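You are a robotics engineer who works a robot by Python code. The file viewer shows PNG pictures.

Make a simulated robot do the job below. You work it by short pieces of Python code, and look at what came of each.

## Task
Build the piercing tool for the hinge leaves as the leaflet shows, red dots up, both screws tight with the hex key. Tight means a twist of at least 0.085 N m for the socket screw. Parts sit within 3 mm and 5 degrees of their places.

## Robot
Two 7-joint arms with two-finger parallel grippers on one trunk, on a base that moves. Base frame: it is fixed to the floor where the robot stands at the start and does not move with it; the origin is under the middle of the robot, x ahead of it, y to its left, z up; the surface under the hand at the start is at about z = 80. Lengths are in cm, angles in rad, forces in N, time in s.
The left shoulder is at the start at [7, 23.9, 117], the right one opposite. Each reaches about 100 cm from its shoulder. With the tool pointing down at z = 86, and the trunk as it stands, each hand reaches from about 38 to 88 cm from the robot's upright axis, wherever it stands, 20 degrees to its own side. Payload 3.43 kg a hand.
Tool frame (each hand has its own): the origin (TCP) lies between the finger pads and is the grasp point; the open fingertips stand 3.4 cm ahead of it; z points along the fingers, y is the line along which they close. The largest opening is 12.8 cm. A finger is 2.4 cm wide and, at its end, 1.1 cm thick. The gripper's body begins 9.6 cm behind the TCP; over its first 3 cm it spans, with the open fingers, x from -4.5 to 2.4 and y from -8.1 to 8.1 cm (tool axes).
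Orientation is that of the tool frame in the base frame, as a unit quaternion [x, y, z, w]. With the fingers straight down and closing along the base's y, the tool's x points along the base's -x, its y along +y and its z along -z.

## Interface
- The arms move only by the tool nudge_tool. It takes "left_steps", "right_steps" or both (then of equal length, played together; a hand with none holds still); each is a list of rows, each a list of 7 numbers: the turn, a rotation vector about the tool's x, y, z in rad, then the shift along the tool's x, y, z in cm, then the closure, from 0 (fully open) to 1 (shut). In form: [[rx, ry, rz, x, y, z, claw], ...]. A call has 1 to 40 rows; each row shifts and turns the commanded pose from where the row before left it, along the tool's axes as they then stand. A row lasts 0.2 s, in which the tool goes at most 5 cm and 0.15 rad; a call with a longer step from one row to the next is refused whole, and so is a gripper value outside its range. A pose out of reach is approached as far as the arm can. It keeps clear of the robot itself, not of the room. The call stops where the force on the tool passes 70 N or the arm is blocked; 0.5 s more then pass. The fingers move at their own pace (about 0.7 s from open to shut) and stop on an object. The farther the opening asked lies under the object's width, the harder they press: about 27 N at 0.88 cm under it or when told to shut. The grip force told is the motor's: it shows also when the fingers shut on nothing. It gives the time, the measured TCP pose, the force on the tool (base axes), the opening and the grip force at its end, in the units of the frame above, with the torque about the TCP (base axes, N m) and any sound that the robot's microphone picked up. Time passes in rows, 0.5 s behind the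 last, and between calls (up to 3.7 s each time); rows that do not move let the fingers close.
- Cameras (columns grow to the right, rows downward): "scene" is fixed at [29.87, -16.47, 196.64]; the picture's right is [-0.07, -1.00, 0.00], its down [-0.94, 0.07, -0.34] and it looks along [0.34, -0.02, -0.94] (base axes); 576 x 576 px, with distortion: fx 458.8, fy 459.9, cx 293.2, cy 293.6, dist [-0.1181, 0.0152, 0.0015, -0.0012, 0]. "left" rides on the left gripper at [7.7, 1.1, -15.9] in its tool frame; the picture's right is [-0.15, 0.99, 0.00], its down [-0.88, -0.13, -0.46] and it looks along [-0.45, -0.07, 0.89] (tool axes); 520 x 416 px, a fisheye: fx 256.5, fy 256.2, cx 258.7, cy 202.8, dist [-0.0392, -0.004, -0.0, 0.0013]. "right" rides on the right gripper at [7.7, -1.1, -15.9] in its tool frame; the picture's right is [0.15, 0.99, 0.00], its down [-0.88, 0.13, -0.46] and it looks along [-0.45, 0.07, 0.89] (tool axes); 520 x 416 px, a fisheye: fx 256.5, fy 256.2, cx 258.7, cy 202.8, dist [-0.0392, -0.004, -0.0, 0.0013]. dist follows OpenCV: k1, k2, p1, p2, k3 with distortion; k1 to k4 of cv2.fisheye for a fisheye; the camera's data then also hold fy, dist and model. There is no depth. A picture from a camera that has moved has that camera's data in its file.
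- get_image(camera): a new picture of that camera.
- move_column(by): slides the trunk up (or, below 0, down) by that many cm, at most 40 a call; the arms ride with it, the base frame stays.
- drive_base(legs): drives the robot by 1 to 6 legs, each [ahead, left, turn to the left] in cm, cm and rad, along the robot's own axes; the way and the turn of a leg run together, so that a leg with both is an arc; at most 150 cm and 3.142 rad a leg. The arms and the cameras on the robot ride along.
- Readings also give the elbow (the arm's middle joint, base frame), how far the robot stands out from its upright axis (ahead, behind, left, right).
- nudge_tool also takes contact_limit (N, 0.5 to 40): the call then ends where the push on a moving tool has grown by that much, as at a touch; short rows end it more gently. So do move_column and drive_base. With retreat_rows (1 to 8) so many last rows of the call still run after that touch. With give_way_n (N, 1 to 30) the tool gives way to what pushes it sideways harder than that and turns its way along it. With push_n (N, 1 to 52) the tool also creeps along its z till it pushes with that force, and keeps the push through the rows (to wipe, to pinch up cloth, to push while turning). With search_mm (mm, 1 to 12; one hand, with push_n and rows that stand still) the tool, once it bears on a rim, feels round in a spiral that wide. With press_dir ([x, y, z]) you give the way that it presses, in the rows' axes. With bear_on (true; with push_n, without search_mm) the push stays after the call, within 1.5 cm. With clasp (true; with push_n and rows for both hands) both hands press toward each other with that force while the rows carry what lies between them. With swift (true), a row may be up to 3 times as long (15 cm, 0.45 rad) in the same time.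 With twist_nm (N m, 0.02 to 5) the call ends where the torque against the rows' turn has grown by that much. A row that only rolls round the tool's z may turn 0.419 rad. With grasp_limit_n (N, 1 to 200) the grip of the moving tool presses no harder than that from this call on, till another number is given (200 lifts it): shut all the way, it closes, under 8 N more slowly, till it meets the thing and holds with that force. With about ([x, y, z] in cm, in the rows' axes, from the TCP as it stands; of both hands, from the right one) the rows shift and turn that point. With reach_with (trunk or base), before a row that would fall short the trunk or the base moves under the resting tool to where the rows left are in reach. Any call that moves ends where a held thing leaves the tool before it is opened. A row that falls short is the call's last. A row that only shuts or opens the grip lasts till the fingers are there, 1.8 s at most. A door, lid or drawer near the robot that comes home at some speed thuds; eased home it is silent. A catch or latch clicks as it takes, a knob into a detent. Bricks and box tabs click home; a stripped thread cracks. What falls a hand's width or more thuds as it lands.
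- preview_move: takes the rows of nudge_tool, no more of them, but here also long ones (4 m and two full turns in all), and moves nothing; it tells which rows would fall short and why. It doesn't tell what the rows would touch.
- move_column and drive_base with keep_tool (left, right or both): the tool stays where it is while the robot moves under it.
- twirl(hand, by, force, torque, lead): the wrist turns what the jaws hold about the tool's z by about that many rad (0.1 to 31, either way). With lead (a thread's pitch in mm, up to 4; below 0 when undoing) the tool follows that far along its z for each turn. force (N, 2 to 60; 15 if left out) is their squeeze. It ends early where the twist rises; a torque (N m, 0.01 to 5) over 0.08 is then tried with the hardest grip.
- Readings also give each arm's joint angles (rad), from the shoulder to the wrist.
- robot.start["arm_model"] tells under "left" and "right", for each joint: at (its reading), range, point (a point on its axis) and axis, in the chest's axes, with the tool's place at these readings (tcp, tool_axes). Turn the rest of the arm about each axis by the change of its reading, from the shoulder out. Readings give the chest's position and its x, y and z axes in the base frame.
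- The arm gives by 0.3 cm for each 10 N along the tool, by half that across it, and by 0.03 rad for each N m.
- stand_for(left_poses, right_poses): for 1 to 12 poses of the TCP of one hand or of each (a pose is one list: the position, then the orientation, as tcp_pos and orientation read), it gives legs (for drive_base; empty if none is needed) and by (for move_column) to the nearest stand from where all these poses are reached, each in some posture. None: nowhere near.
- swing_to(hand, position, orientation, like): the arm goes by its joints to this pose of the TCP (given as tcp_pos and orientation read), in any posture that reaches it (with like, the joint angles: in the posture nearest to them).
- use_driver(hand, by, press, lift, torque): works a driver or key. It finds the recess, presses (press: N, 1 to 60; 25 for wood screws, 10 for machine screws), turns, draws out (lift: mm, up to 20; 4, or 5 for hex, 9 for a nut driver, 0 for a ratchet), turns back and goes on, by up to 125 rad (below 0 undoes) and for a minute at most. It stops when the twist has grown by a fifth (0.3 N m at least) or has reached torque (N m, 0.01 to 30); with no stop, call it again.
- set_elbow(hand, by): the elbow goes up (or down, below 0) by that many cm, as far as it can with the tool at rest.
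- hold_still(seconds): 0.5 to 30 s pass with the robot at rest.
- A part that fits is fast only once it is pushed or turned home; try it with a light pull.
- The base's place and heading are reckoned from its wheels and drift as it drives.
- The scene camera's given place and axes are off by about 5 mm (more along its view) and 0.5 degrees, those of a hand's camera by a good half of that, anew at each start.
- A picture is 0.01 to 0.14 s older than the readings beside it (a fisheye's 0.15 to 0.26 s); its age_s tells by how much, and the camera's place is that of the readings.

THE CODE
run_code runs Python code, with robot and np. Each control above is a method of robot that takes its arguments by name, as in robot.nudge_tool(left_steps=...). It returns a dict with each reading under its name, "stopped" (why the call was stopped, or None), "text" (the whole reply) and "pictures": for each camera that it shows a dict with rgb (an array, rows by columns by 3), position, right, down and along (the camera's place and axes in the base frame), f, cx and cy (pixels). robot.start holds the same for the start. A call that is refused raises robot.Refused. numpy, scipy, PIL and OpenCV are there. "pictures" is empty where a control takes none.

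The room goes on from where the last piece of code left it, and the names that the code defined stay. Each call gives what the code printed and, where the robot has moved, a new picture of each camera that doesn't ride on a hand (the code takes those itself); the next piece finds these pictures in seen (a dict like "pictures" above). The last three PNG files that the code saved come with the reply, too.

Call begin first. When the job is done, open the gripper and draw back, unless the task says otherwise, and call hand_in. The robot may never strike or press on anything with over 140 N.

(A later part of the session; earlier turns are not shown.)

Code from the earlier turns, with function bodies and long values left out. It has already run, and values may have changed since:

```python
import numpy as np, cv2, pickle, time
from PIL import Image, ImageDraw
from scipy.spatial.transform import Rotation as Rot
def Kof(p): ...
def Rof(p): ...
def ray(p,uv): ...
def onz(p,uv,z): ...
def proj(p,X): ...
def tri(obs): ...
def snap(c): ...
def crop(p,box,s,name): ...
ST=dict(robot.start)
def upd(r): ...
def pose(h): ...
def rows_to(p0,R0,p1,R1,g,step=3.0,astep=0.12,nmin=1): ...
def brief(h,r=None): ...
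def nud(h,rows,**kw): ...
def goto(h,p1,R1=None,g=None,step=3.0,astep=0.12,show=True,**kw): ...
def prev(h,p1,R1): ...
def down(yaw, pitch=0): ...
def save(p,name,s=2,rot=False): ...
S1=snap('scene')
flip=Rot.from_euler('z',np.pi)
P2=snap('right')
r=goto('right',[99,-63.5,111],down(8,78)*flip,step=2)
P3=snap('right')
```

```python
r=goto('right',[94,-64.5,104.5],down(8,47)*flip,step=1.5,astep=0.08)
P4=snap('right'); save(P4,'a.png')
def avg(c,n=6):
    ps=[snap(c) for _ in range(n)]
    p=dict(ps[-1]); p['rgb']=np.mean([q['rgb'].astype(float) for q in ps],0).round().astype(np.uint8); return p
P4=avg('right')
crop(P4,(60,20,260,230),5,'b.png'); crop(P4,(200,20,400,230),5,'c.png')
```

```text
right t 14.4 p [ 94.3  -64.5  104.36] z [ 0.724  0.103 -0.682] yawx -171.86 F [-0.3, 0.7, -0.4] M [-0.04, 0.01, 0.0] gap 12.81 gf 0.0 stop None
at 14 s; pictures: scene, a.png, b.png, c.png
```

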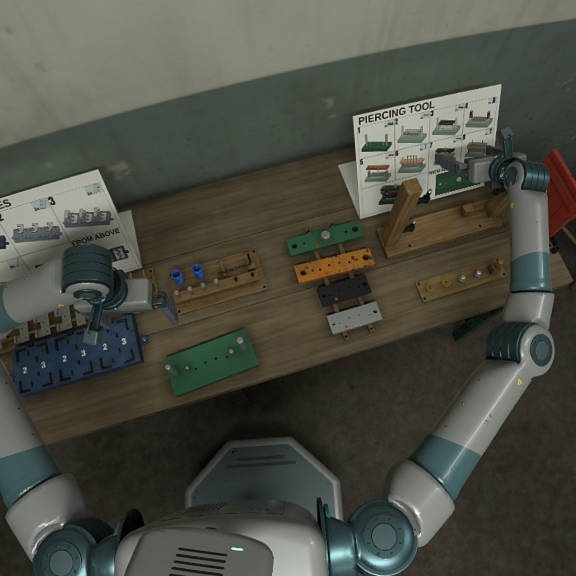

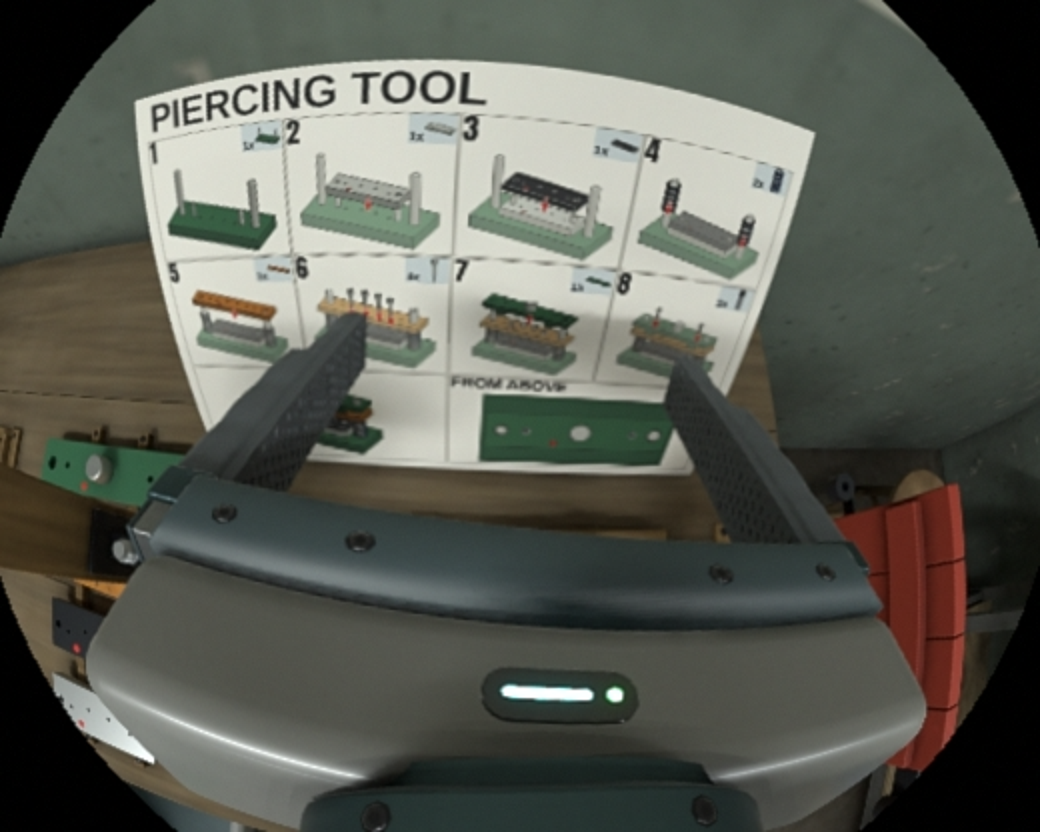

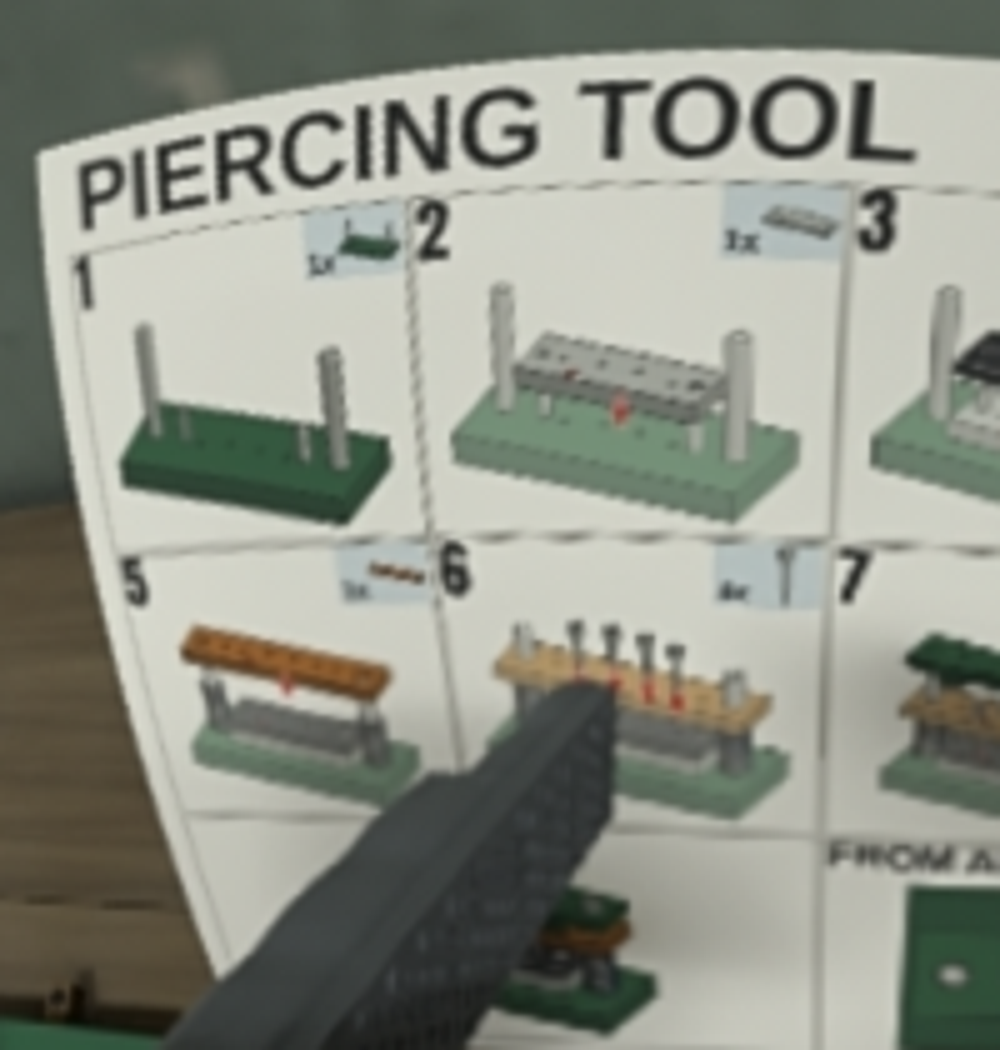

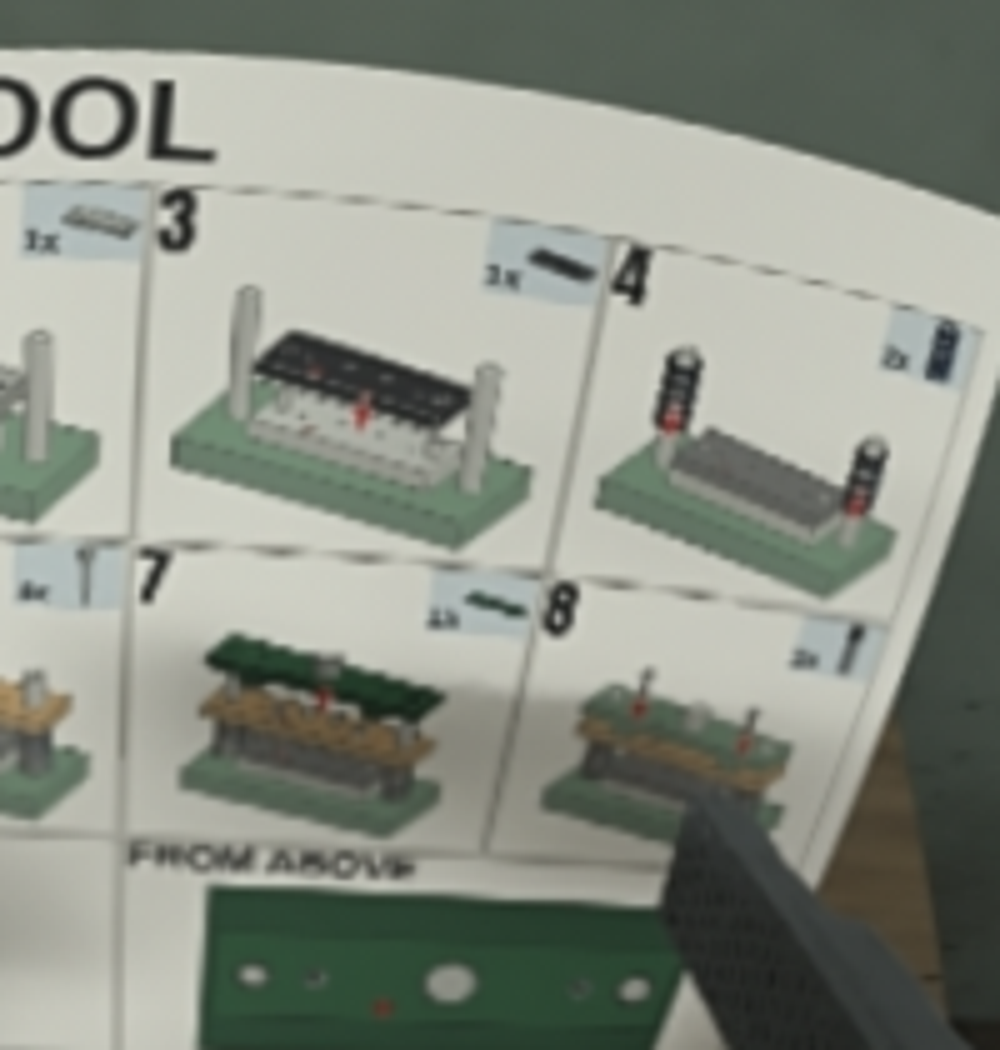

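```python
r=goto('right',[90,-64,112],down(8,50)*flip,step=1.5)
P5=avg('right'); crop(P5,(80,90,400,260),4,'a.png')
r=goto('right',[72,-52,120],down(8,40)*flip,step=2.5)
r=goto('right',[62,-35,116],down(13,0)*flip,step=2.5)
print(ST['right_joint angles']); print(r['text'])
P6=snap('right'); save(P6,'b.png')
```

```text
right t 16.0 p [ 90.07 -63.9  112.25] z [ 0.761  0.101 -0.641] yawx -172.0 F [-0.4, 0.0, -0.7] M [0.01, 0.0, -0.04] gap 12.81 gf 0.2 stop None
right t 18.5 p [ 71.92 -52.12 119.91] z [ 0.639  0.09  -0.764] yawx -172.07 F [0.3, 0.6, -0.2] M [-0.03, 0.03, -0.01] gap 12.81 gf 0.0 stop None
right t 21.6 p [ 61.94 -34.78 116.1 ] z [-0.002  0.002 -1.   ] yawx -166.91 F [0.3, 0.8, 0.0] M [0.0, 0.01, 0.05] gap 12.81 gf 0.1 stop None
[1.941, 0.89, -1.449, 1.848, -1.22, 1.89, 0.803]
t: 21.6
left_tcp_pos: [57.32, 12.46, 109.88]
left_orientation: [-0.001, 1.0, 0.001, -0.001]
left_wrist_force: [-0.5, 0.4, 0.7]
left_moment: [-0.01, 0.0, 0.01]
left_finger_gap: 12.82
left_gripper_force: 0.1
left_joint angles: [1.566, 0.642, -1.066, 2.072, -1.319, 2.009, -1.656]
left_elbow: [51.28, 42.32, 118.63]
right_tcp_pos: [61.94, -34.78, 116.1]
right_orientation: [0.994, 0.114, -0.001, -0.001]
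right_wrist_force: [0.3, 0.8, 0.0]
right_moment: [0.0, 0.01, 0.05]
right_finger_gap: 12.81
right_gripper_force: 0.1
right_joint angles: [1.941, 0.89, -1.449, 1.848, -1.22, 1.89, 0.803]
right_elbow: [42.59, -60.1, 128.06]
right joints allow a turn about the tool's z of: [2.269, -3.84]
trunk travel left (down, up): [-65.2, 28.8]
robot x, y, heading: [7.99, -4.91, 0.004]
stands out: [63.5, 29.9, 55.4, 62.9]
chest position: [8.67, -5.22, 117.03]
chest axes: [[1.0, 0.0012, -0.004], [-0.0012, 1.0, 0.0005], [0.004, -0.0005, 1.0]]
at 22 s; pictures: scene, a.png, b.png
```

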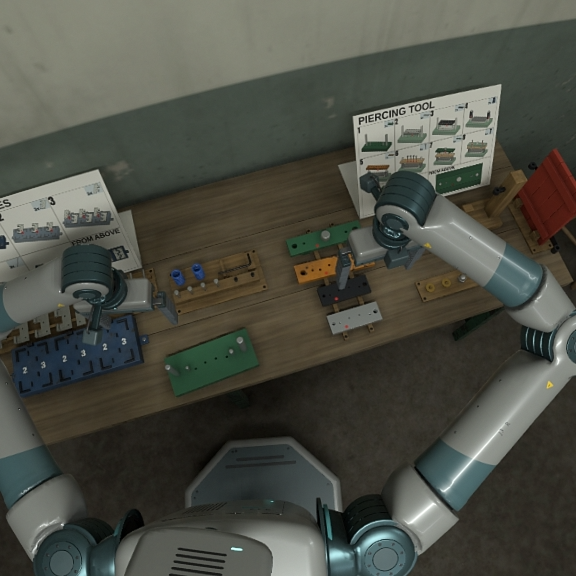

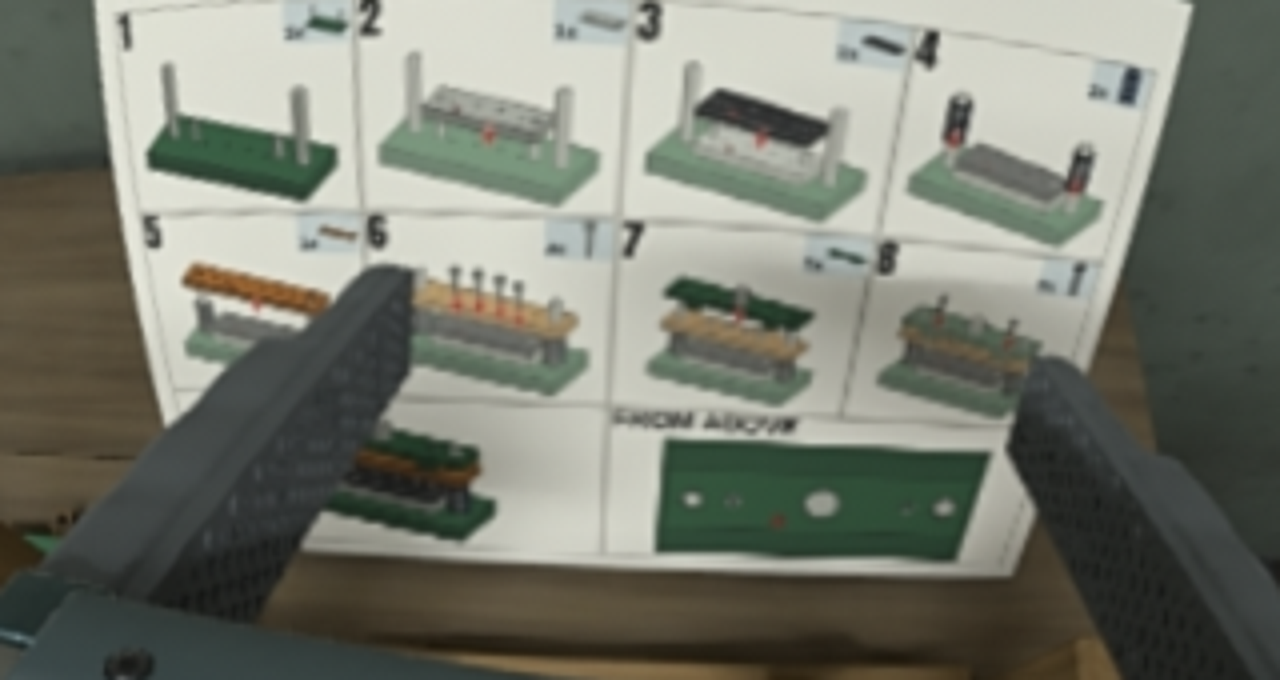

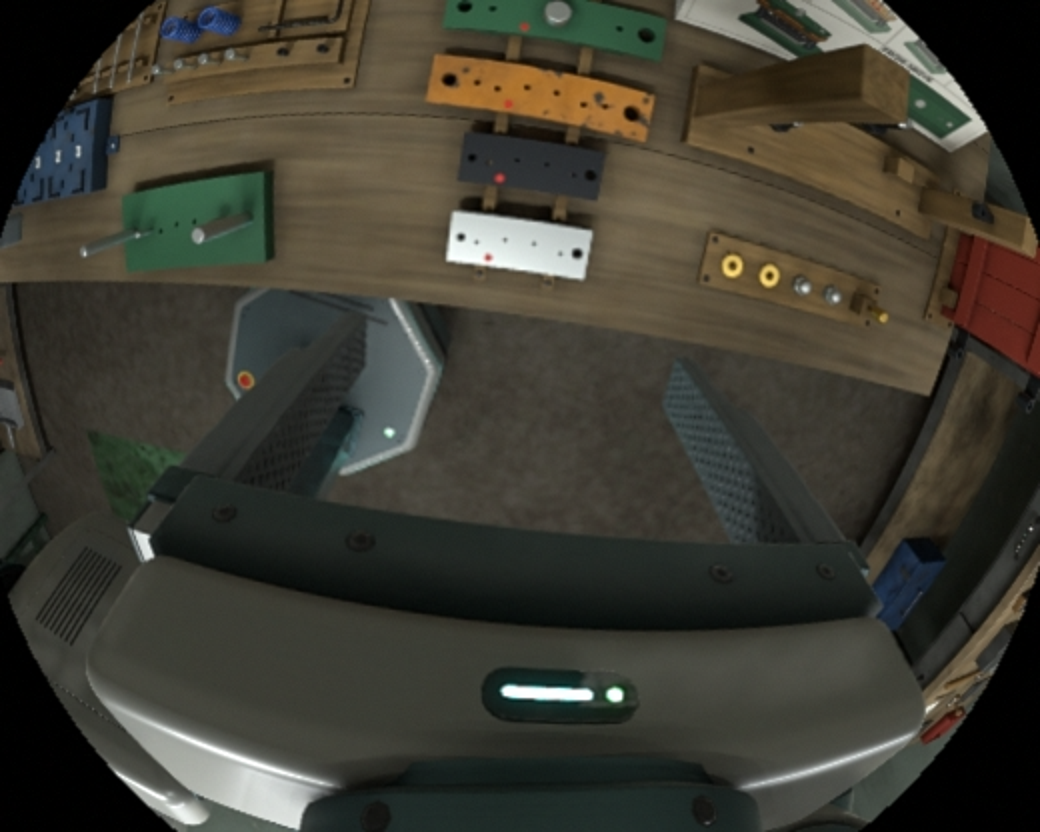

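```python
goto('left',[55,28,112],down(13))
def Y(yaw,pitch=0,roll=0):
    # tool down, yaw about base z; then tilt about the tool's own y (pitch) and x (roll)
    return down(yaw)*Rot.from_euler('y',pitch,degrees=True)*Rot.from_euler('x',roll,degrees=True)
V=[]
def view(h,P,R,n=3,store=V,**kw):
    r=goto(h,P,R,show=False,**kw)
    if r['stopped']: print('STOP',r['stopped'])
    upd(robot.hold_still(seconds=0.6))
    p=avg(h,n); p['tcp']=pose(h); p['hand']=h; store.append(p); return p
def montage(ps,name,cols=3,s=1):
    w,h=520,416; rows=(len(ps)+cols-1)//cols
    M=Image.new('RGB',(w*cols,h*rows))
    for i,p in enumerate(ps): M.paste(Image.fromarray(p['rgb']),((i%cols)*w,(i//cols)*h))
    M.save(name)
for P,R in [([62,-33,100],Y(193)),([60,-30,92],Y(193)),([66,-28,98],Y(230)),([66,-31,94],Y(283)),([72,-27,100],Y(283)),([66,-31,96],Y(330))]:
    view('right',P,R); brief('right'); print(ST['right_joint angles'])
montage(V,'a.png')
```

```text
left t 24.1 p [ 54.67  28.16 112.12] z [-0.002 -0.    -1.   ] yawx 12.74 F [-0.4, -0.9, 0.0] M [0.04, -0.05, 0.02] gap 12.82 gf 0.1 stop None
right t 27.0 p [ 62.16 -33.45  99.9 ] z [-0.002  0.002 -1.   ] yawx -166.91 F [0.3, -0.9, 0.0] M [-0.02, 0.03, 0.02] gap 12.81 gf 0.1 stop None
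[1.744, 0.935, -1.625, 2.014, -1.442, 1.602, 0.852]
right t 29.0 p [ 59.85 -29.9   91.91] z [-0.004 -0.    -1.   ] yawx -166.91 F [0.8, 0.7, -0.4] M [0.02, 0.0, 0.02] gap 12.81 gf 0.1 stop None
[1.649, 0.888, -1.709, 2.1, -1.567, 1.48, 0.981]
right t 31.3 p [ 65.84 -28.09  98.06] z [ 0.002 -0.004 -1.   ] yawx -130.2 F [0.3, -0.6, -0.5] M [-0.01, -0.01, -0.01] gap 12.81 gf 0.0 stop None
[1.71, 0.782, -1.627, 1.899, -1.47, 1.578, 0.246]
right t 33.9 p [ 65.78 -30.79  94.15] z [-0.003 -0.    -1.   ] yawx -77.09 F [-0.1, -0.8, 0.6] M [0.0, 0.03, -0.01] gap 12.81 gf 0.1 stop None
[1.62, 0.836, -1.627, 1.904, -1.548, 1.543, -0.728]
right t 36.4 p [ 71.94 -27.19 100.14] z [ 0.002 -0.004 -1.   ] yawx -76.6 F [0.6, 0.4, -0.4] M [0.02, 0.0, -0.01] gap 12.81 gf 0.0 stop None
[1.719, 0.679, -1.606, 1.665, -1.457, 1.616, -0.817]
right t 38.9 p [ 65.99 -30.82  95.78] z [ 0.004  0.005 -1.   ] yawx -30.49 F [-0.3, -0.9, 0.1] M [0.03, 0.0, 0.01] gap 12.81 gf 0.0 stop None
[1.66, 0.84, -1.614, 1.899, -1.513, 1.564, -1.55]
at 39 s; pictures: scene, a.png
```

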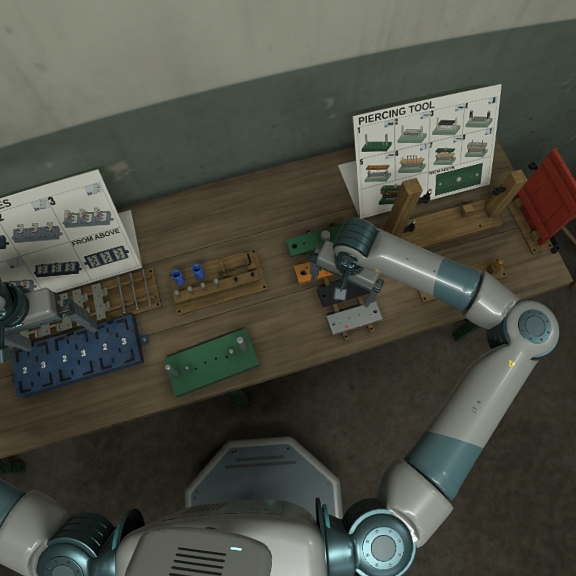

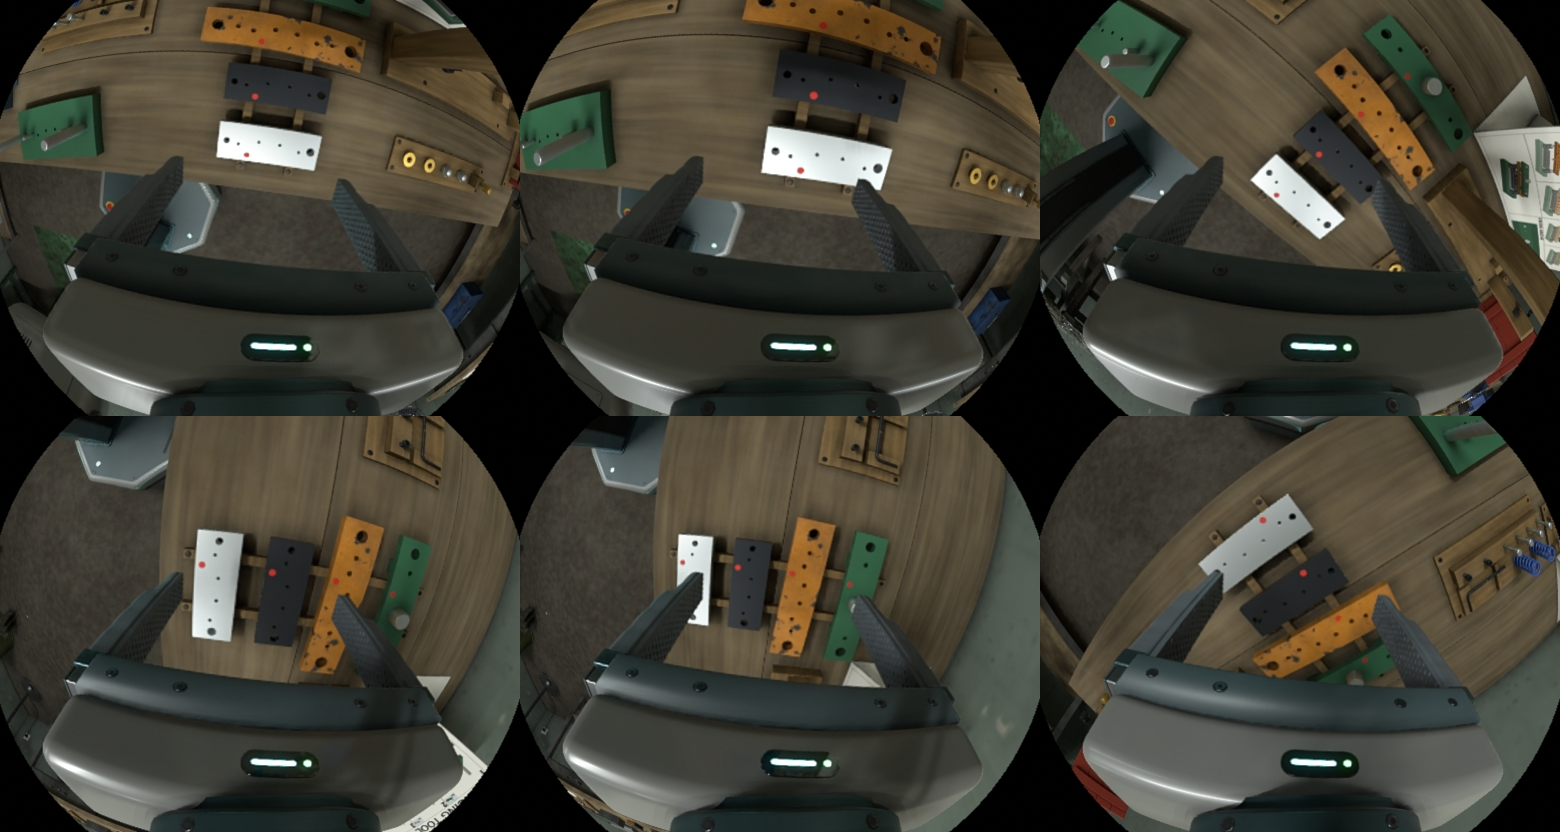

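```python
for P,R in [([70,-30,96],Y(365)),([68,-31,95],Y(360,15)),([64,-31,95],Y(283,18)),([66,-29,96],Y(283,0,18)),([66,-31,96],Y(283,-12,-18)),([62,-31,97],Y(200,15,0)),([61,-30,97],Y(150)),([60,-31,95],Y(103)),([62,-31,104],Y(110,10))]:
    t=prev('right',P,R)
    if not t.startswith('every'): print(P,t); continue
    view('right',P,R); brief('right'); print(ST['right_joint angles'])
montage(V[6:],'a.png')
```

```text
right t 41.1 p [ 70.28 -30.13  96.11] z [-0.002 -0.002 -1.   ] yawx 5.27 F [0.4, 0.2, -0.8] M [-0.04, 0.01, -0.04] gap 12.81 gf 0.1 stop None
[1.641, 0.764, -1.588, 1.742, -1.518, 1.593, -2.255]
right t 42.8 p [ 68.   -30.84  94.86] z [-0.258 -0.    -0.966] yawx 0.12 F [-0.2, -1.1, 0.4] M [0.0, 0.01, -0.01] gap 12.81 gf 0.0 stop None
[1.602, 0.721, -1.606, 1.597, -1.347, 1.719, -2.251]
right t 46.4 p [ 64.05 -31.05  94.98] z [-0.072  0.297 -0.952] yawx -77.04 F [0.0, -0.5, 0.3] M [0.0, 0.03, 0.0] gap 12.81 gf 0.1 stop None
[1.567, 0.976, -1.569, 1.878, -1.326, 1.377, -0.916]
right t 48.3 p [ 66.01 -28.96  96.17] z [-0.296 -0.067 -0.953] yawx -77.27 F [-0.4, 0.2, -1.0] M [-0.01, 0.01, -0.04] gap 12.81 gf 0.0 stop None
[1.676, 0.674, -1.681, 1.641, -1.285, 1.745, -0.817]
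right t 50.5 p [ 66.02 -30.98  96.07] z [ 0.343 -0.118 -0.932] yawx -76.96 F [-1.3, -0.6, 0.0] M [0.02, 0.01, 0.01] gap 12.81 gf 0.1 stop None
[1.719, 0.869, -1.719, 2.173, -1.888, 1.513, -0.508]
right t 54.4 p [ 61.94 -31.07  96.88] z [ 0.237  0.086 -0.968] yawx -160.03 F [0.3, 0.3, 0.4] M [0.01, 0.02, 0.01] gap 12.81 gf 0.1 stop None
[1.6, 1.005, -1.527, 2.211, -1.714, 1.449, 0.867]
right t 57.1 p [ 61.   -29.93  96.93] z [ 0.005 -0.003 -1.   ] yawx 150.09 F [0.2, -1.2, 0.5] M [-0.02, 0.0, 0.0] gap 12.81 gf 0.1 stop None
[1.662, 0.881, -1.571, 2.068, -1.497, 1.604, 1.709]
right t 59.5 p [ 59.98 -31.01  95.04] z [-0.002  0.004 -1.   ] yawx 103.23 F [0.6, 0.0, -0.7] M [-0.01, 0.0, 0.0] gap 12.81 gf 0.1 stop None
[1.614, 0.918, -1.574, 2.096, -1.532, 1.578, 2.519]
right t 61.4 p [ 62.04 -31.5  104.03] z [ 0.059 -0.158 -0.986] yawx 109.93 F [0.8, 0.1, -0.2] M [0.03, -0.04, 0.02] gap 12.81 gf 0.2 stop None
[1.803, 0.824, -1.58, 2.046, -1.473, 1.77, 2.436]
at 61 s; pictures: scene, a.png
```

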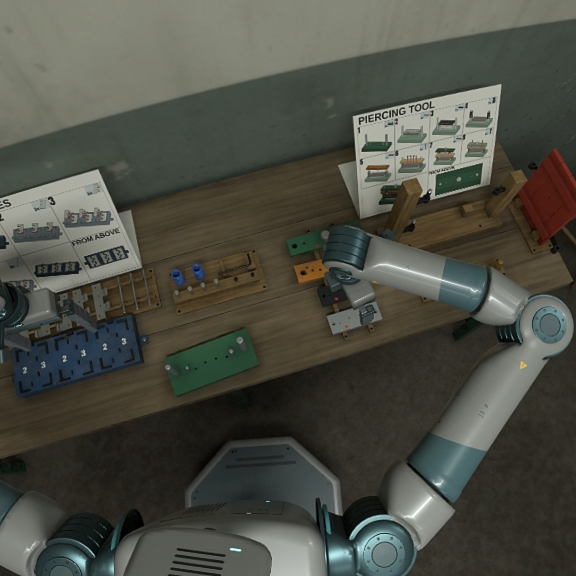

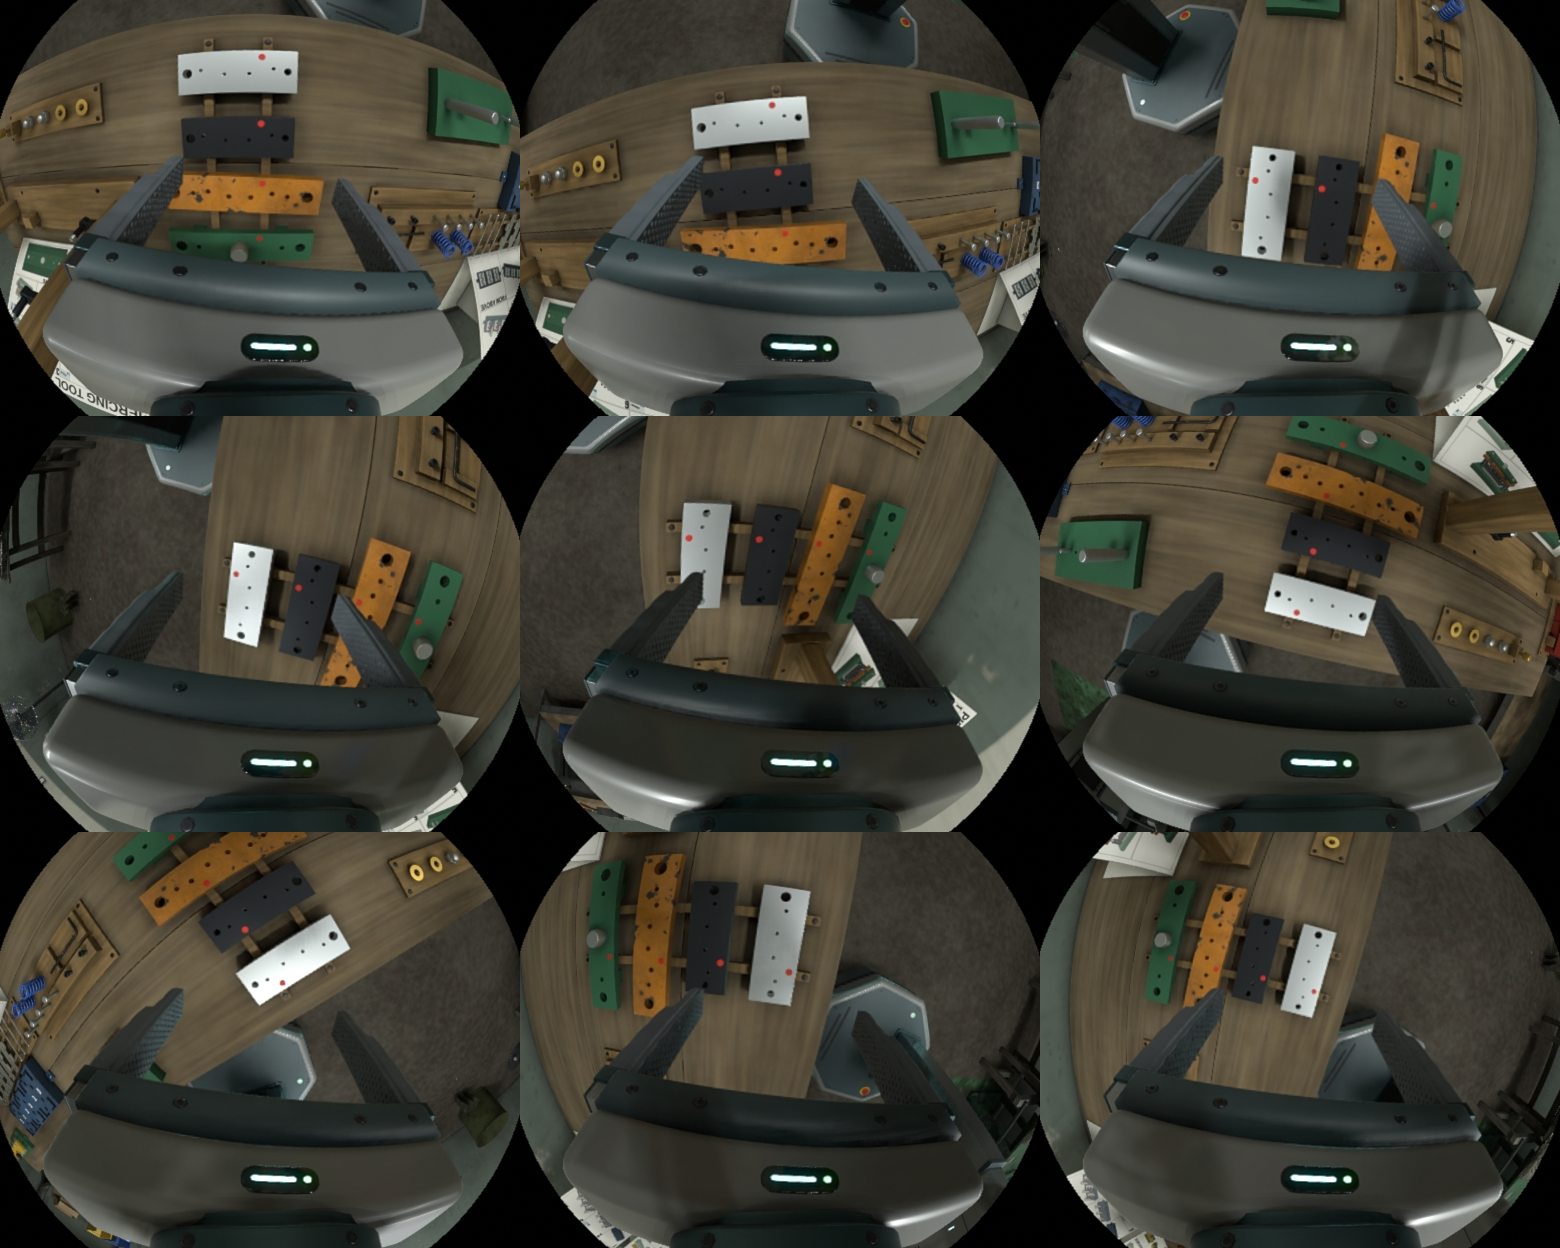

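```python
from scipy import ndimage as ndi
from scipy.optimize import least_squares
def reds(p):
    im=p['rgb'].astype(float)
    r,g,b=im[...,0],im[...,1],im[...,2]
    s=(r-g)-1.3*np.abs(g-b)
    m=(s>35)&(r>110)
    lab,n=ndi.label(m); out=[]
    for i in range(1,n+1):
        mm=lab==i
        if 4<=mm.sum()<=120:
            d=ndi.binary_dilation(mm,iterations=2); ring=ndi.binary_dilation(mm,iterations=3)&~d
            bg=np.median(im[ring],0); fg=im[mm][np.argsort(-s[mm])[:3]].mean(0)
            a=np.clip(((im-bg)@(fg-bg))/((fg-bg)@(fg-bg)),0,1)*d
            a[a<0.15]=0
            cy,cx=ndi.center_of_mass(a); out.append((cx,cy,a.sum()))
    return out
for i,p in enumerate(V):
    print(i,[np.round(onz(p,c[:2],82.3)[:2],2).tolist() for c in reds(p)])
```

```text
0 [[74.51, -28.7], [67.25, -30.68], [59.41, -32.49], [43.27, -13.32]]
1 [[74.53, -28.81], [67.25, -30.73], [59.43, -32.6]]
2 [[82.76, -27.02], [74.55, -28.71], [44.5, -8.13], [67.3, -30.59], [59.5, -32.52]]
3 [[59.51, -32.57], [67.29, -30.63], [74.61, -28.72], [82.74, -27.03]]
4 [[59.43, -32.61], [67.24, -30.67], [74.47, -28.78], [82.66, -27.11]]
5 [[59.48, -32.4], [67.16, -30.56], [74.47, -28.62], [82.54, -27.0]]
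6 [[59.54, -32.37], [67.27, -30.59], [74.57, -28.63], [82.72, -27.01]]
7 [[41.96, -15.67], [59.51, -32.4], [67.29, -30.58], [74.59, -28.61]]
8 [[40.13, -13.38], [59.49, -32.48], [67.27, -30.62], [82.75, -26.99]]
9 [[59.39, -32.52], [67.23, -30.55], [74.5, -28.65], [82.68, -26.95]]
10 [[59.55, -32.69], [67.22, -30.73], [74.55, -28.84], [82.63, -27.14]]
11 [[82.86, -27.08], [74.66, -28.72], [67.37, -30.66], [59.6, -32.49]]
12 [[82.78, -27.11], [74.56, -28.73], [67.28, -30.7], [59.45, -32.51]]
13 [[82.66, -26.98], [74.48, -28.57], [67.16, -30.57], [59.4, -32.29], [41.68, -20.17]]
14 [[82.75, -27.19], [74.56, -28.79], [67.27, -30.78], [59.51, -32.54]]
at 61 s; pictures: none, as the robot has not moved
```

```python
CAL={'right':np.zeros(6),'left':np.zeros(6)}
def cal(p,d=None):
    if d is None: d=CAL[p['hand']]
    R=Rof(p); q=dict(p)
    q['position']=p['position']+R@d[:3]
    R2=R@Rot.from_rotvec(d[3:6]).as_matrix()
    q['right'],q['down'],q['along']=R2.T
    return q
dots0=np.array([[59.5,-32.5,82.3],[67.27,-30.65,82.3],[74.55,-28.7,82.3],[82.72,-27.05,82.3]])
obs=[]
for i,p in enumerate(V):
    for c in reds(p):
        X=onz(p,c[:2],82.3); j=np.argmin(np.linalg.norm(dots0-X,axis=1))
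        if np.linalg.norm(dots0[j]-X)<0.6: obs.append((i,j,np.array(c[:2])))
def res(x,free=False):
    d=x[:6];X=x[6:18].reshape(4,3)
    out=[]
    cs=[cal(p,d) for p in V]
    if free:
        e=x[18:].reshape(-1,6)
        cs=[cal(c,ei) for c,ei in zip(cs,e)]
    for i,j,uv in obs: out+=list((proj(cs[i],X[j])[0]-uv)/0.15)
    out+=list(d[:3]/0.4)+list(d[3:]/0.008)
    if free: out+=list((e/[.04,.04,.04,.001,.001,.001]).ravel())
    return np.array(out)
s=least_squares(res,np.r_[np.zeros(6),dots0.ravel()])
print(s.x[:6],np.degrees(s.x[3:6]));print(s.x[6:].reshape(4,3)); rr=s.fun[:2*len(obs)]*0.15; print(rr.std())
for i in range(len(V)): print(i,[np.round(rr[2*k:2*k+2],2).tolist() for k,o in enumerate(obs) if o[0]==i])
s2=least_squares(res,np.r_[s.x,np.zeros(6*len(V))],args=(True,))
print(s2.x[:6],np.degrees(s2.x[3:6]));print(s2.x[6:18].reshape(4,3)); print((s2.fun[:2*len(obs)]*.15).std())
print(np.sqrt(np.diag(np.linalg.inv(s2.jac.T@s2.jac)))[:18])
for p in V[:6]:
    P,R=p['tcp']; print(R.inv().apply(p['position']-P), R.inv().apply(p['along']))
```

```text
[-0.182 -0.262 -0.118 -0.009  0.002  0.009] [-0.541  0.13   0.528]
[[ 59.491 -32.406  82.647]
 [ 67.242 -30.671  82.257]
 [ 74.503 -28.777  82.477]
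 [ 82.771 -27.195  82.296]]
0.3649403944106762
0 [[0.06, -0.28], [-0.17, -0.16], [-0.12, -0.26]]
1 [[-0.21, -0.24], [-0.28, 0.01], [-0.46, -0.01]]
2 [[0.31, 0.27], [0.32, 0.25], [0.27, 0.21], [0.1, 0.23]]
3 [[0.22, 0.02], [0.07, -0.03], [-0.21, -0.02], [-0.43, -0.07]]
4 [[0.09, -0.04], [0.37, -0.1], [0.6, -0.08], [0.54, -0.25]]
5 [[-0.23, 0.71], [-0.07, 0.66], [-0.2, 0.47], [-0.19, 0.19]]
6 [[-0.37, -0.72], [-0.36, -0.49], [-0.31, -0.49], [-0.33, -0.69]]
7 [[0.11, -0.58], [-0.01, -0.61], [0.05, -0.87]]
8 [[0.73, -0.05], [0.33, -0.08], [-0.32, -0.12]]
9 [[0.4, 0.19], [0.23, 0.32], [-0.09, 0.46], [-0.51, 0.43]]
10 [[0.46, -0.25], [0.66, -0.34], [0.66, -0.38], [0.36, -0.44]]
11 [[-0.13, 0.11], [-0.15, 0.46], [-0.16, 0.72], [-0.1, 0.7]]
12 [[-0.54, 0.01], [-0.2, 0.34], [-0.08, 0.46], [-0.24, 0.36]]
13 [[-0.56, -0.28], [-0.22, -0.34], [0.04, -0.57], [0.22, -0.49]]
14 [[-0.32, 0.51], [-0.02, 0.5], [0.01, 0.46], [0.09, 0.44]]
[-0.057 -0.032 -0.063 -0.003 -0.001  0.005] [-0.146 -0.029  0.286]
[[ 59.524 -32.417  82.758]
 [ 67.241 -30.66   82.363]
 [ 74.474 -28.752  82.561]
 [ 82.72  -27.15   82.362]]
0.05328054860296121
[0.041 0.057 0.094 0.001 0.002 0.003 0.024 0.023 0.091 0.018 0.017 0.091 0.039 0.034 0.091 0.067 0.057 0.095]
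[  7.492  -1.336 -15.81 ] [-0.451  0.068  0.89 ]
[  7.719  -1.022 -15.89 ] [-0.45   0.066  0.891]
[  7.637  -1.208 -15.857] [-0.448  0.067  0.892]
[  7.853  -1.159 -15.834] [-0.453  0.067  0.889]
[  7.67   -1.186 -15.685] [-0.449  0.067  0.891]
[  7.799  -1.014 -15.799] [-0.452  0.066  0.89 ]
at 61 s; pictures: none, as the robot has not moved
```

```python
r=goto('right',[62,-31,97],Y(193))
for i in range(8):
    p=snap('right'); P,R=pose('right')
    print(ST['t'],P,ST['right_orientation'],p['position'],R.inv().apply(p['position']-P),np.round(reds(p)[-1][:2],2),ST['chest position'],ST['right_joint angles'])
    upd(robot.hold_still(seconds=0.5 if i<5 else 2))
print(robot.get_image(camera='right')['text'])
```

```text
right t 64.5 p [ 62.07 -30.6   97.02] z [ 0.005 -0.006 -1.   ] yawx -167.26 F [-0.3, 0.0, -0.8] M [-0.01, -0.01, -0.02] gap 12.81 gf 0.1 stop None
64.5 [ 62.07 -30.6   97.02] [0.994, 0.111, 0.002, 0.003] [ 69.18 -27.88 112.95] [  7.588  -0.983 -15.912] [264.75 168.35] [8.63, -5.11, 116.4] [1.649, 0.883, -1.55, 2.032, -1.497, 1.621, 0.927]
65.0 [ 62.03 -30.66  96.98] [0.994, 0.112, 0.002, 0.003] [ 69.19 -27.79 112.81] [  7.671  -1.103 -15.812] [264.73 169.12] [8.62, -5.1, 116.4] [1.648, 0.883, -1.552, 2.03, -1.499, 1.621, 0.927]
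65.5 [ 62.03 -30.66  96.98] [0.994, 0.111, 0.002, 0.003] [ 69.19 -27.78 112.81] [  7.671  -1.128 -15.812] [264.74 169.17] [8.62, -5.1, 116.4] [1.648, 0.883, -1.552, 2.03, -1.499, 1.621, 0.927]
66.0 [ 62.03 -30.65  96.98] [0.994, 0.111, 0.002, 0.003] [ 69.18 -27.78 112.81] [  7.659  -1.121 -15.812] [264.77 169.19] [8.61, -5.1, 116.4] [1.648, 0.881, -1.552, 2.03, -1.499, 1.621, 0.927]
66.5 [ 62.03 -30.66  96.98] [0.994, 0.111, 0.002, 0.003] [ 69.19 -27.78 112.81] [  7.671  -1.128 -15.812] [264.77 169.19] [8.61, -5.1, 116.4] [1.648, 0.881, -1.552, 2.03, -1.499, 1.621, 0.927]
67.0 [ 62.03 -30.66  96.98] [0.994, 0.111, 0.002, 0.003] [ 69.18 -27.78 112.81] [  7.662  -1.13  -15.812] [264.76 169.17] [8.61, -5.1, 116.4] [1.648, 0.883, -1.552, 2.03, -1.499, 1.621, 0.927]
69.0 [ 62.03 -30.66  96.98] [0.994, 0.111, 0.002, 0.003] [ 69.19 -27.78 112.81] [  7.671  -1.128 -15.812] [264.75 169.14] [8.61, -5.1, 116.4] [1.648, 0.883, -1.552, 2.03, -1.499, 1.621, 0.927]
71.0 [ 62.03 -30.66  96.98] [0.994, 0.111, 0.002, 0.003] [ 69.19 -27.78 112.81] [  7.671  -1.128 -15.812] [264.77 169.15] [8.61, -5.1, 116.4] [1.648, 0.883, -1.552, 2.03, -1.499, 1.621, 0.927]
taken
at 73 s; pictures: scene
```

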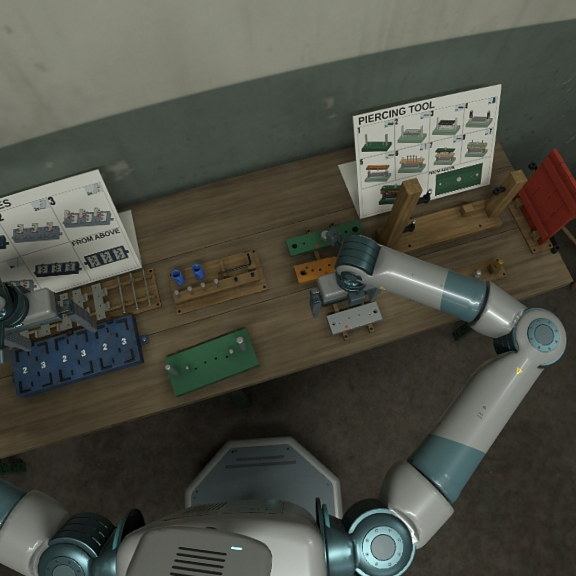

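```python
MOUNT={'right':np.array([7.7,-1.1,-15.85]),'left':np.array([7.7,1.1,-15.85])}
Rm=np.mean([p['tcp'][1].inv().as_matrix()@Rof(p) for p in V],0); u,_,vt=np.linalg.svd(Rm); RM={'right':u@vt}
print(RM['right'].T, np.mean([p['tcp'][1].inv().apply(p['position']-p['tcp'][0]) for p in V],0), np.std([p['tcp'][1].inv().apply(p['position']-p['tcp'][0]) for p in V],0))
print(np.array([Rot.from_matrix(RM['right'].T@p['tcp'][1].inv().as_matrix()@Rof(p)).as_rotvec() for p in V]).std(0))
def mix(p,wp,wr):
    P,R=p['tcp'];h=p['hand']; q=dict(p)
    Rc=Rot.from_matrix(Rof(p)); Rt=R*Rot.from_matrix(RM[h])
    R2=Rc*Rot.from_rotvec(wr*(Rc.inv()*Rt).as_rotvec())
    Rtool=R2*Rot.from_matrix(RM[h]).inv()
    q['position']=(1-wp)*p['position']+wp*(P+Rtool.apply(MOUNT[h]))
    q['right'],q['down'],q['along']=R2.as_matrix().T
    return q
Vraw=list(V)
for wp in (0,.5,1):
  for wr in (0,.5,1):
    V=[mix(p,wp,wr) for p in Vraw]
    s=least_squares(res,np.r_[np.zeros(6),dots0.ravel()])
    print(wp,wr,s.x[:3],np.degrees(s.x[3:6]),s.x[6:9],(s.fun[:2*len(obs)]*0.15).std())
V=Vraw
```

```text
[[ 0.146  0.989 -0.   ]
 [-0.881  0.13  -0.456]
 [-0.451  0.067  0.89 ]] [  7.691  -1.177 -15.832] [0.095 0.121 0.092]
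[0.002 0.001 0.001]
0 0 [-0.182 -0.262 -0.118] [-0.541  0.13   0.528] [ 59.491 -32.406  82.647] 0.36494039401071754
0 0.5 [-0.181 -0.235  0.006] [-0.422  0.112  0.567] [ 59.492 -32.404  82.587] 0.36342447406510414
0 1 [-0.182 -0.206  0.127] [-0.3    0.096  0.607] [ 59.494 -32.402  82.527] 0.4262436790004638
0.5 0 [-0.09  -0.183 -0.342] [-0.531  0.008  0.193] [ 59.516 -32.457  82.779] 0.3469580086964023
0.5 0.5 [-0.087 -0.162 -0.246] [-0.441 -0.01   0.224] [ 59.518 -32.454  82.739] 0.3408330705532713
0.5 1 [-0.085 -0.14  -0.153] [-0.35  -0.027  0.256] [ 59.52  -32.451  82.699] 0.3731878112384524
1 0 [ 0.    -0.105 -0.578] [-0.525 -0.109 -0.133] [ 59.538 -32.509  82.901] 0.5256630089059313
1 0.5 [ 0.004 -0.09  -0.512] [-0.464 -0.127 -0.108] [ 59.54  -32.506  82.88 ] 0.5204671084036802
1 1 [ 0.008 -0.075 -0.446] [-0.402 -0.144 -0.084] [ 59.542 -32.503  82.86 ] 0.5263945868537464
at 73 s; pictures: none, as the robot has not moved
```

```python
V=[mix(p,.35,.4) for p in Vraw]
s2=least_squares(res,np.r_[np.zeros(6),dots0.ravel(),np.zeros(6*len(V))],args=(True,))
print(s2.x[:6],np.degrees(s2.x[3:6]));print(s2.x[6:18].reshape(4,3))
CAL['right']=s2.x[:6].copy(); DOTS=s2.x[6:18].reshape(4,3)
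VP=[cal(cal(p),e) for p,e in zip(V,s2.x[18:].reshape(-1,6))]
def C(p): return cal(mix(p,.35,.4))
def ortho(p,c,z,w,h,yaw=13,s=40):
    # picture: right = bench right, up = bench back; s px per cm
    a=np.radians(yaw); ex=np.array([np.sin(a),-np.cos(a),0]); ey=np.array([-np.cos(a),-np.sin(a),0])
    W,H=int(w*s),int(h*s)
    uu,vv=np.meshgrid((np.arange(W)-W/2)/s,(np.arange(H)-H/2)/s)
    X=np.array([c[0],c[1],z])+uu[...,None]*ex+vv[...,None]*ey
    q=proj(p,X.reshape(-1,3)).reshape(H,W,2).astype(np.float32)
    im=cv2.remap(p['rgb'],q[...,0],q[...,1],cv2.INTER_CUBIC)
    f=lambda u,v: np.array([c[0],c[1],z])+(u-W/2)/s*ex+(v-H/2)/s*ey
    return im,f
VB=[]
for P,R in [([58,-12,104],Y(193)),([52,2,101],Y(197)),([54,4,100],Y(287)),([54,-2,101],Y(360)),([72,-4,100],Y(360)),([74,-6,94],Y(283)),([70,-6,93],Y(193)),([68,4,95],Y(193))]:
    t=prev('right',P,R)
    if not t.startswith('every'): print(P,t); continue
    view('right',P,R,store=VB); brief('right'); print(ST['right_joint angles'])
montage(VB,'a.png')
```

```text
[-0.079  0.009 -0.142 -0.002  0.     0.003] [-0.113  0.004  0.19 ]
[[ 59.534 -32.448  82.781]
 [ 67.266 -30.674  82.381]
 [ 74.515 -28.748  82.573]
 [ 82.784 -27.127  82.363]]
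right t 75.6 p [ 57.87 -12.   103.74] z [-0.004 -0.    -1.   ] yawx -166.79 F [0.0, -1.0, 0.4] M [0.0, 0.0, -0.01] gap 12.81 gf 0.0 stop None
[1.754, 0.473, -1.478, 2.019, -1.346, 1.655, 1.333]
right t 77.9 p [ 52.09   1.96 101.15] z [-0.002  0.002 -1.   ] yawx -162.86 F [-0.7, -0.4, 0.4] M [0.0, 0.03, 0.01] gap 12.81 gf 0.1 stop None
[1.745, 0.136, -1.511, 1.967, -1.384, 1.576, 1.539]
right t 81.7 p [ 54.03   4.1  100.29] z [-0.001 -0.004 -1.   ] yawx -73.17 F [0.4, 0.3, -0.1] M [-0.04, -0.01, 0.02] gap 12.81 gf 0.1 stop None
[1.656, 0.084, -1.449, 1.871, -1.454, 1.67, -0.066]
right t 85.0 p [ 53.87  -1.93 100.85] z [ 0.004  0.004 -1.   ] yawx -0.0 F [0.7, -0.6, 0.2] M [0.0, 0.01, -0.03] gap 12.81 gf 0.0 stop None
[1.607, 0.22, -1.381, 2.005, -1.463, 1.731, -1.346]
right t 87.5 p [71.72 -3.96 99.95] z [ 0.004  0.004 -1.   ] yawx -0.0 F [0.2, -0.2, -0.4] M [0.0, 0.01, -0.02] gap 12.81 gf 0.1 stop None
[1.599, 0.209, -1.41, 1.461, -1.567, 1.731, -1.888]
right t 90.9 p [74.27 -6.2  93.89] z [-0.011 -0.007 -1.   ] yawx -76.92 F [0.1, 1.1, -0.8] M [-0.02, 0.01, 0.0] gap 12.81 gf 0.1 stop None
[1.517, 0.23, -1.447, 1.393, -1.641, 1.679, -0.642]
right t 94.8 p [70.07 -6.02 92.94] z [ 0.  0. -1.] yawx -166.79 F [-0.5, 0.5, 0.0] M [-0.05, 0.0, 0.0] gap 12.81 gf 0.0 stop None
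[1.471, 0.271, -1.422, 1.573, -1.672, 1.689, 1.061]
right t 96.8 p [68.05  4.02 95.07] z [ 0.01   0.001 -1.   ] yawx -167.37 F [-0.2, -0.5, 0.3] M [0.03, 0.04, -0.01] gap 12.81 gf 0.0 stop None
[1.506, 0.059, -1.421, 1.459, -1.665, 1.703, 1.169]
at 97 s; pictures: scene, a.png
```

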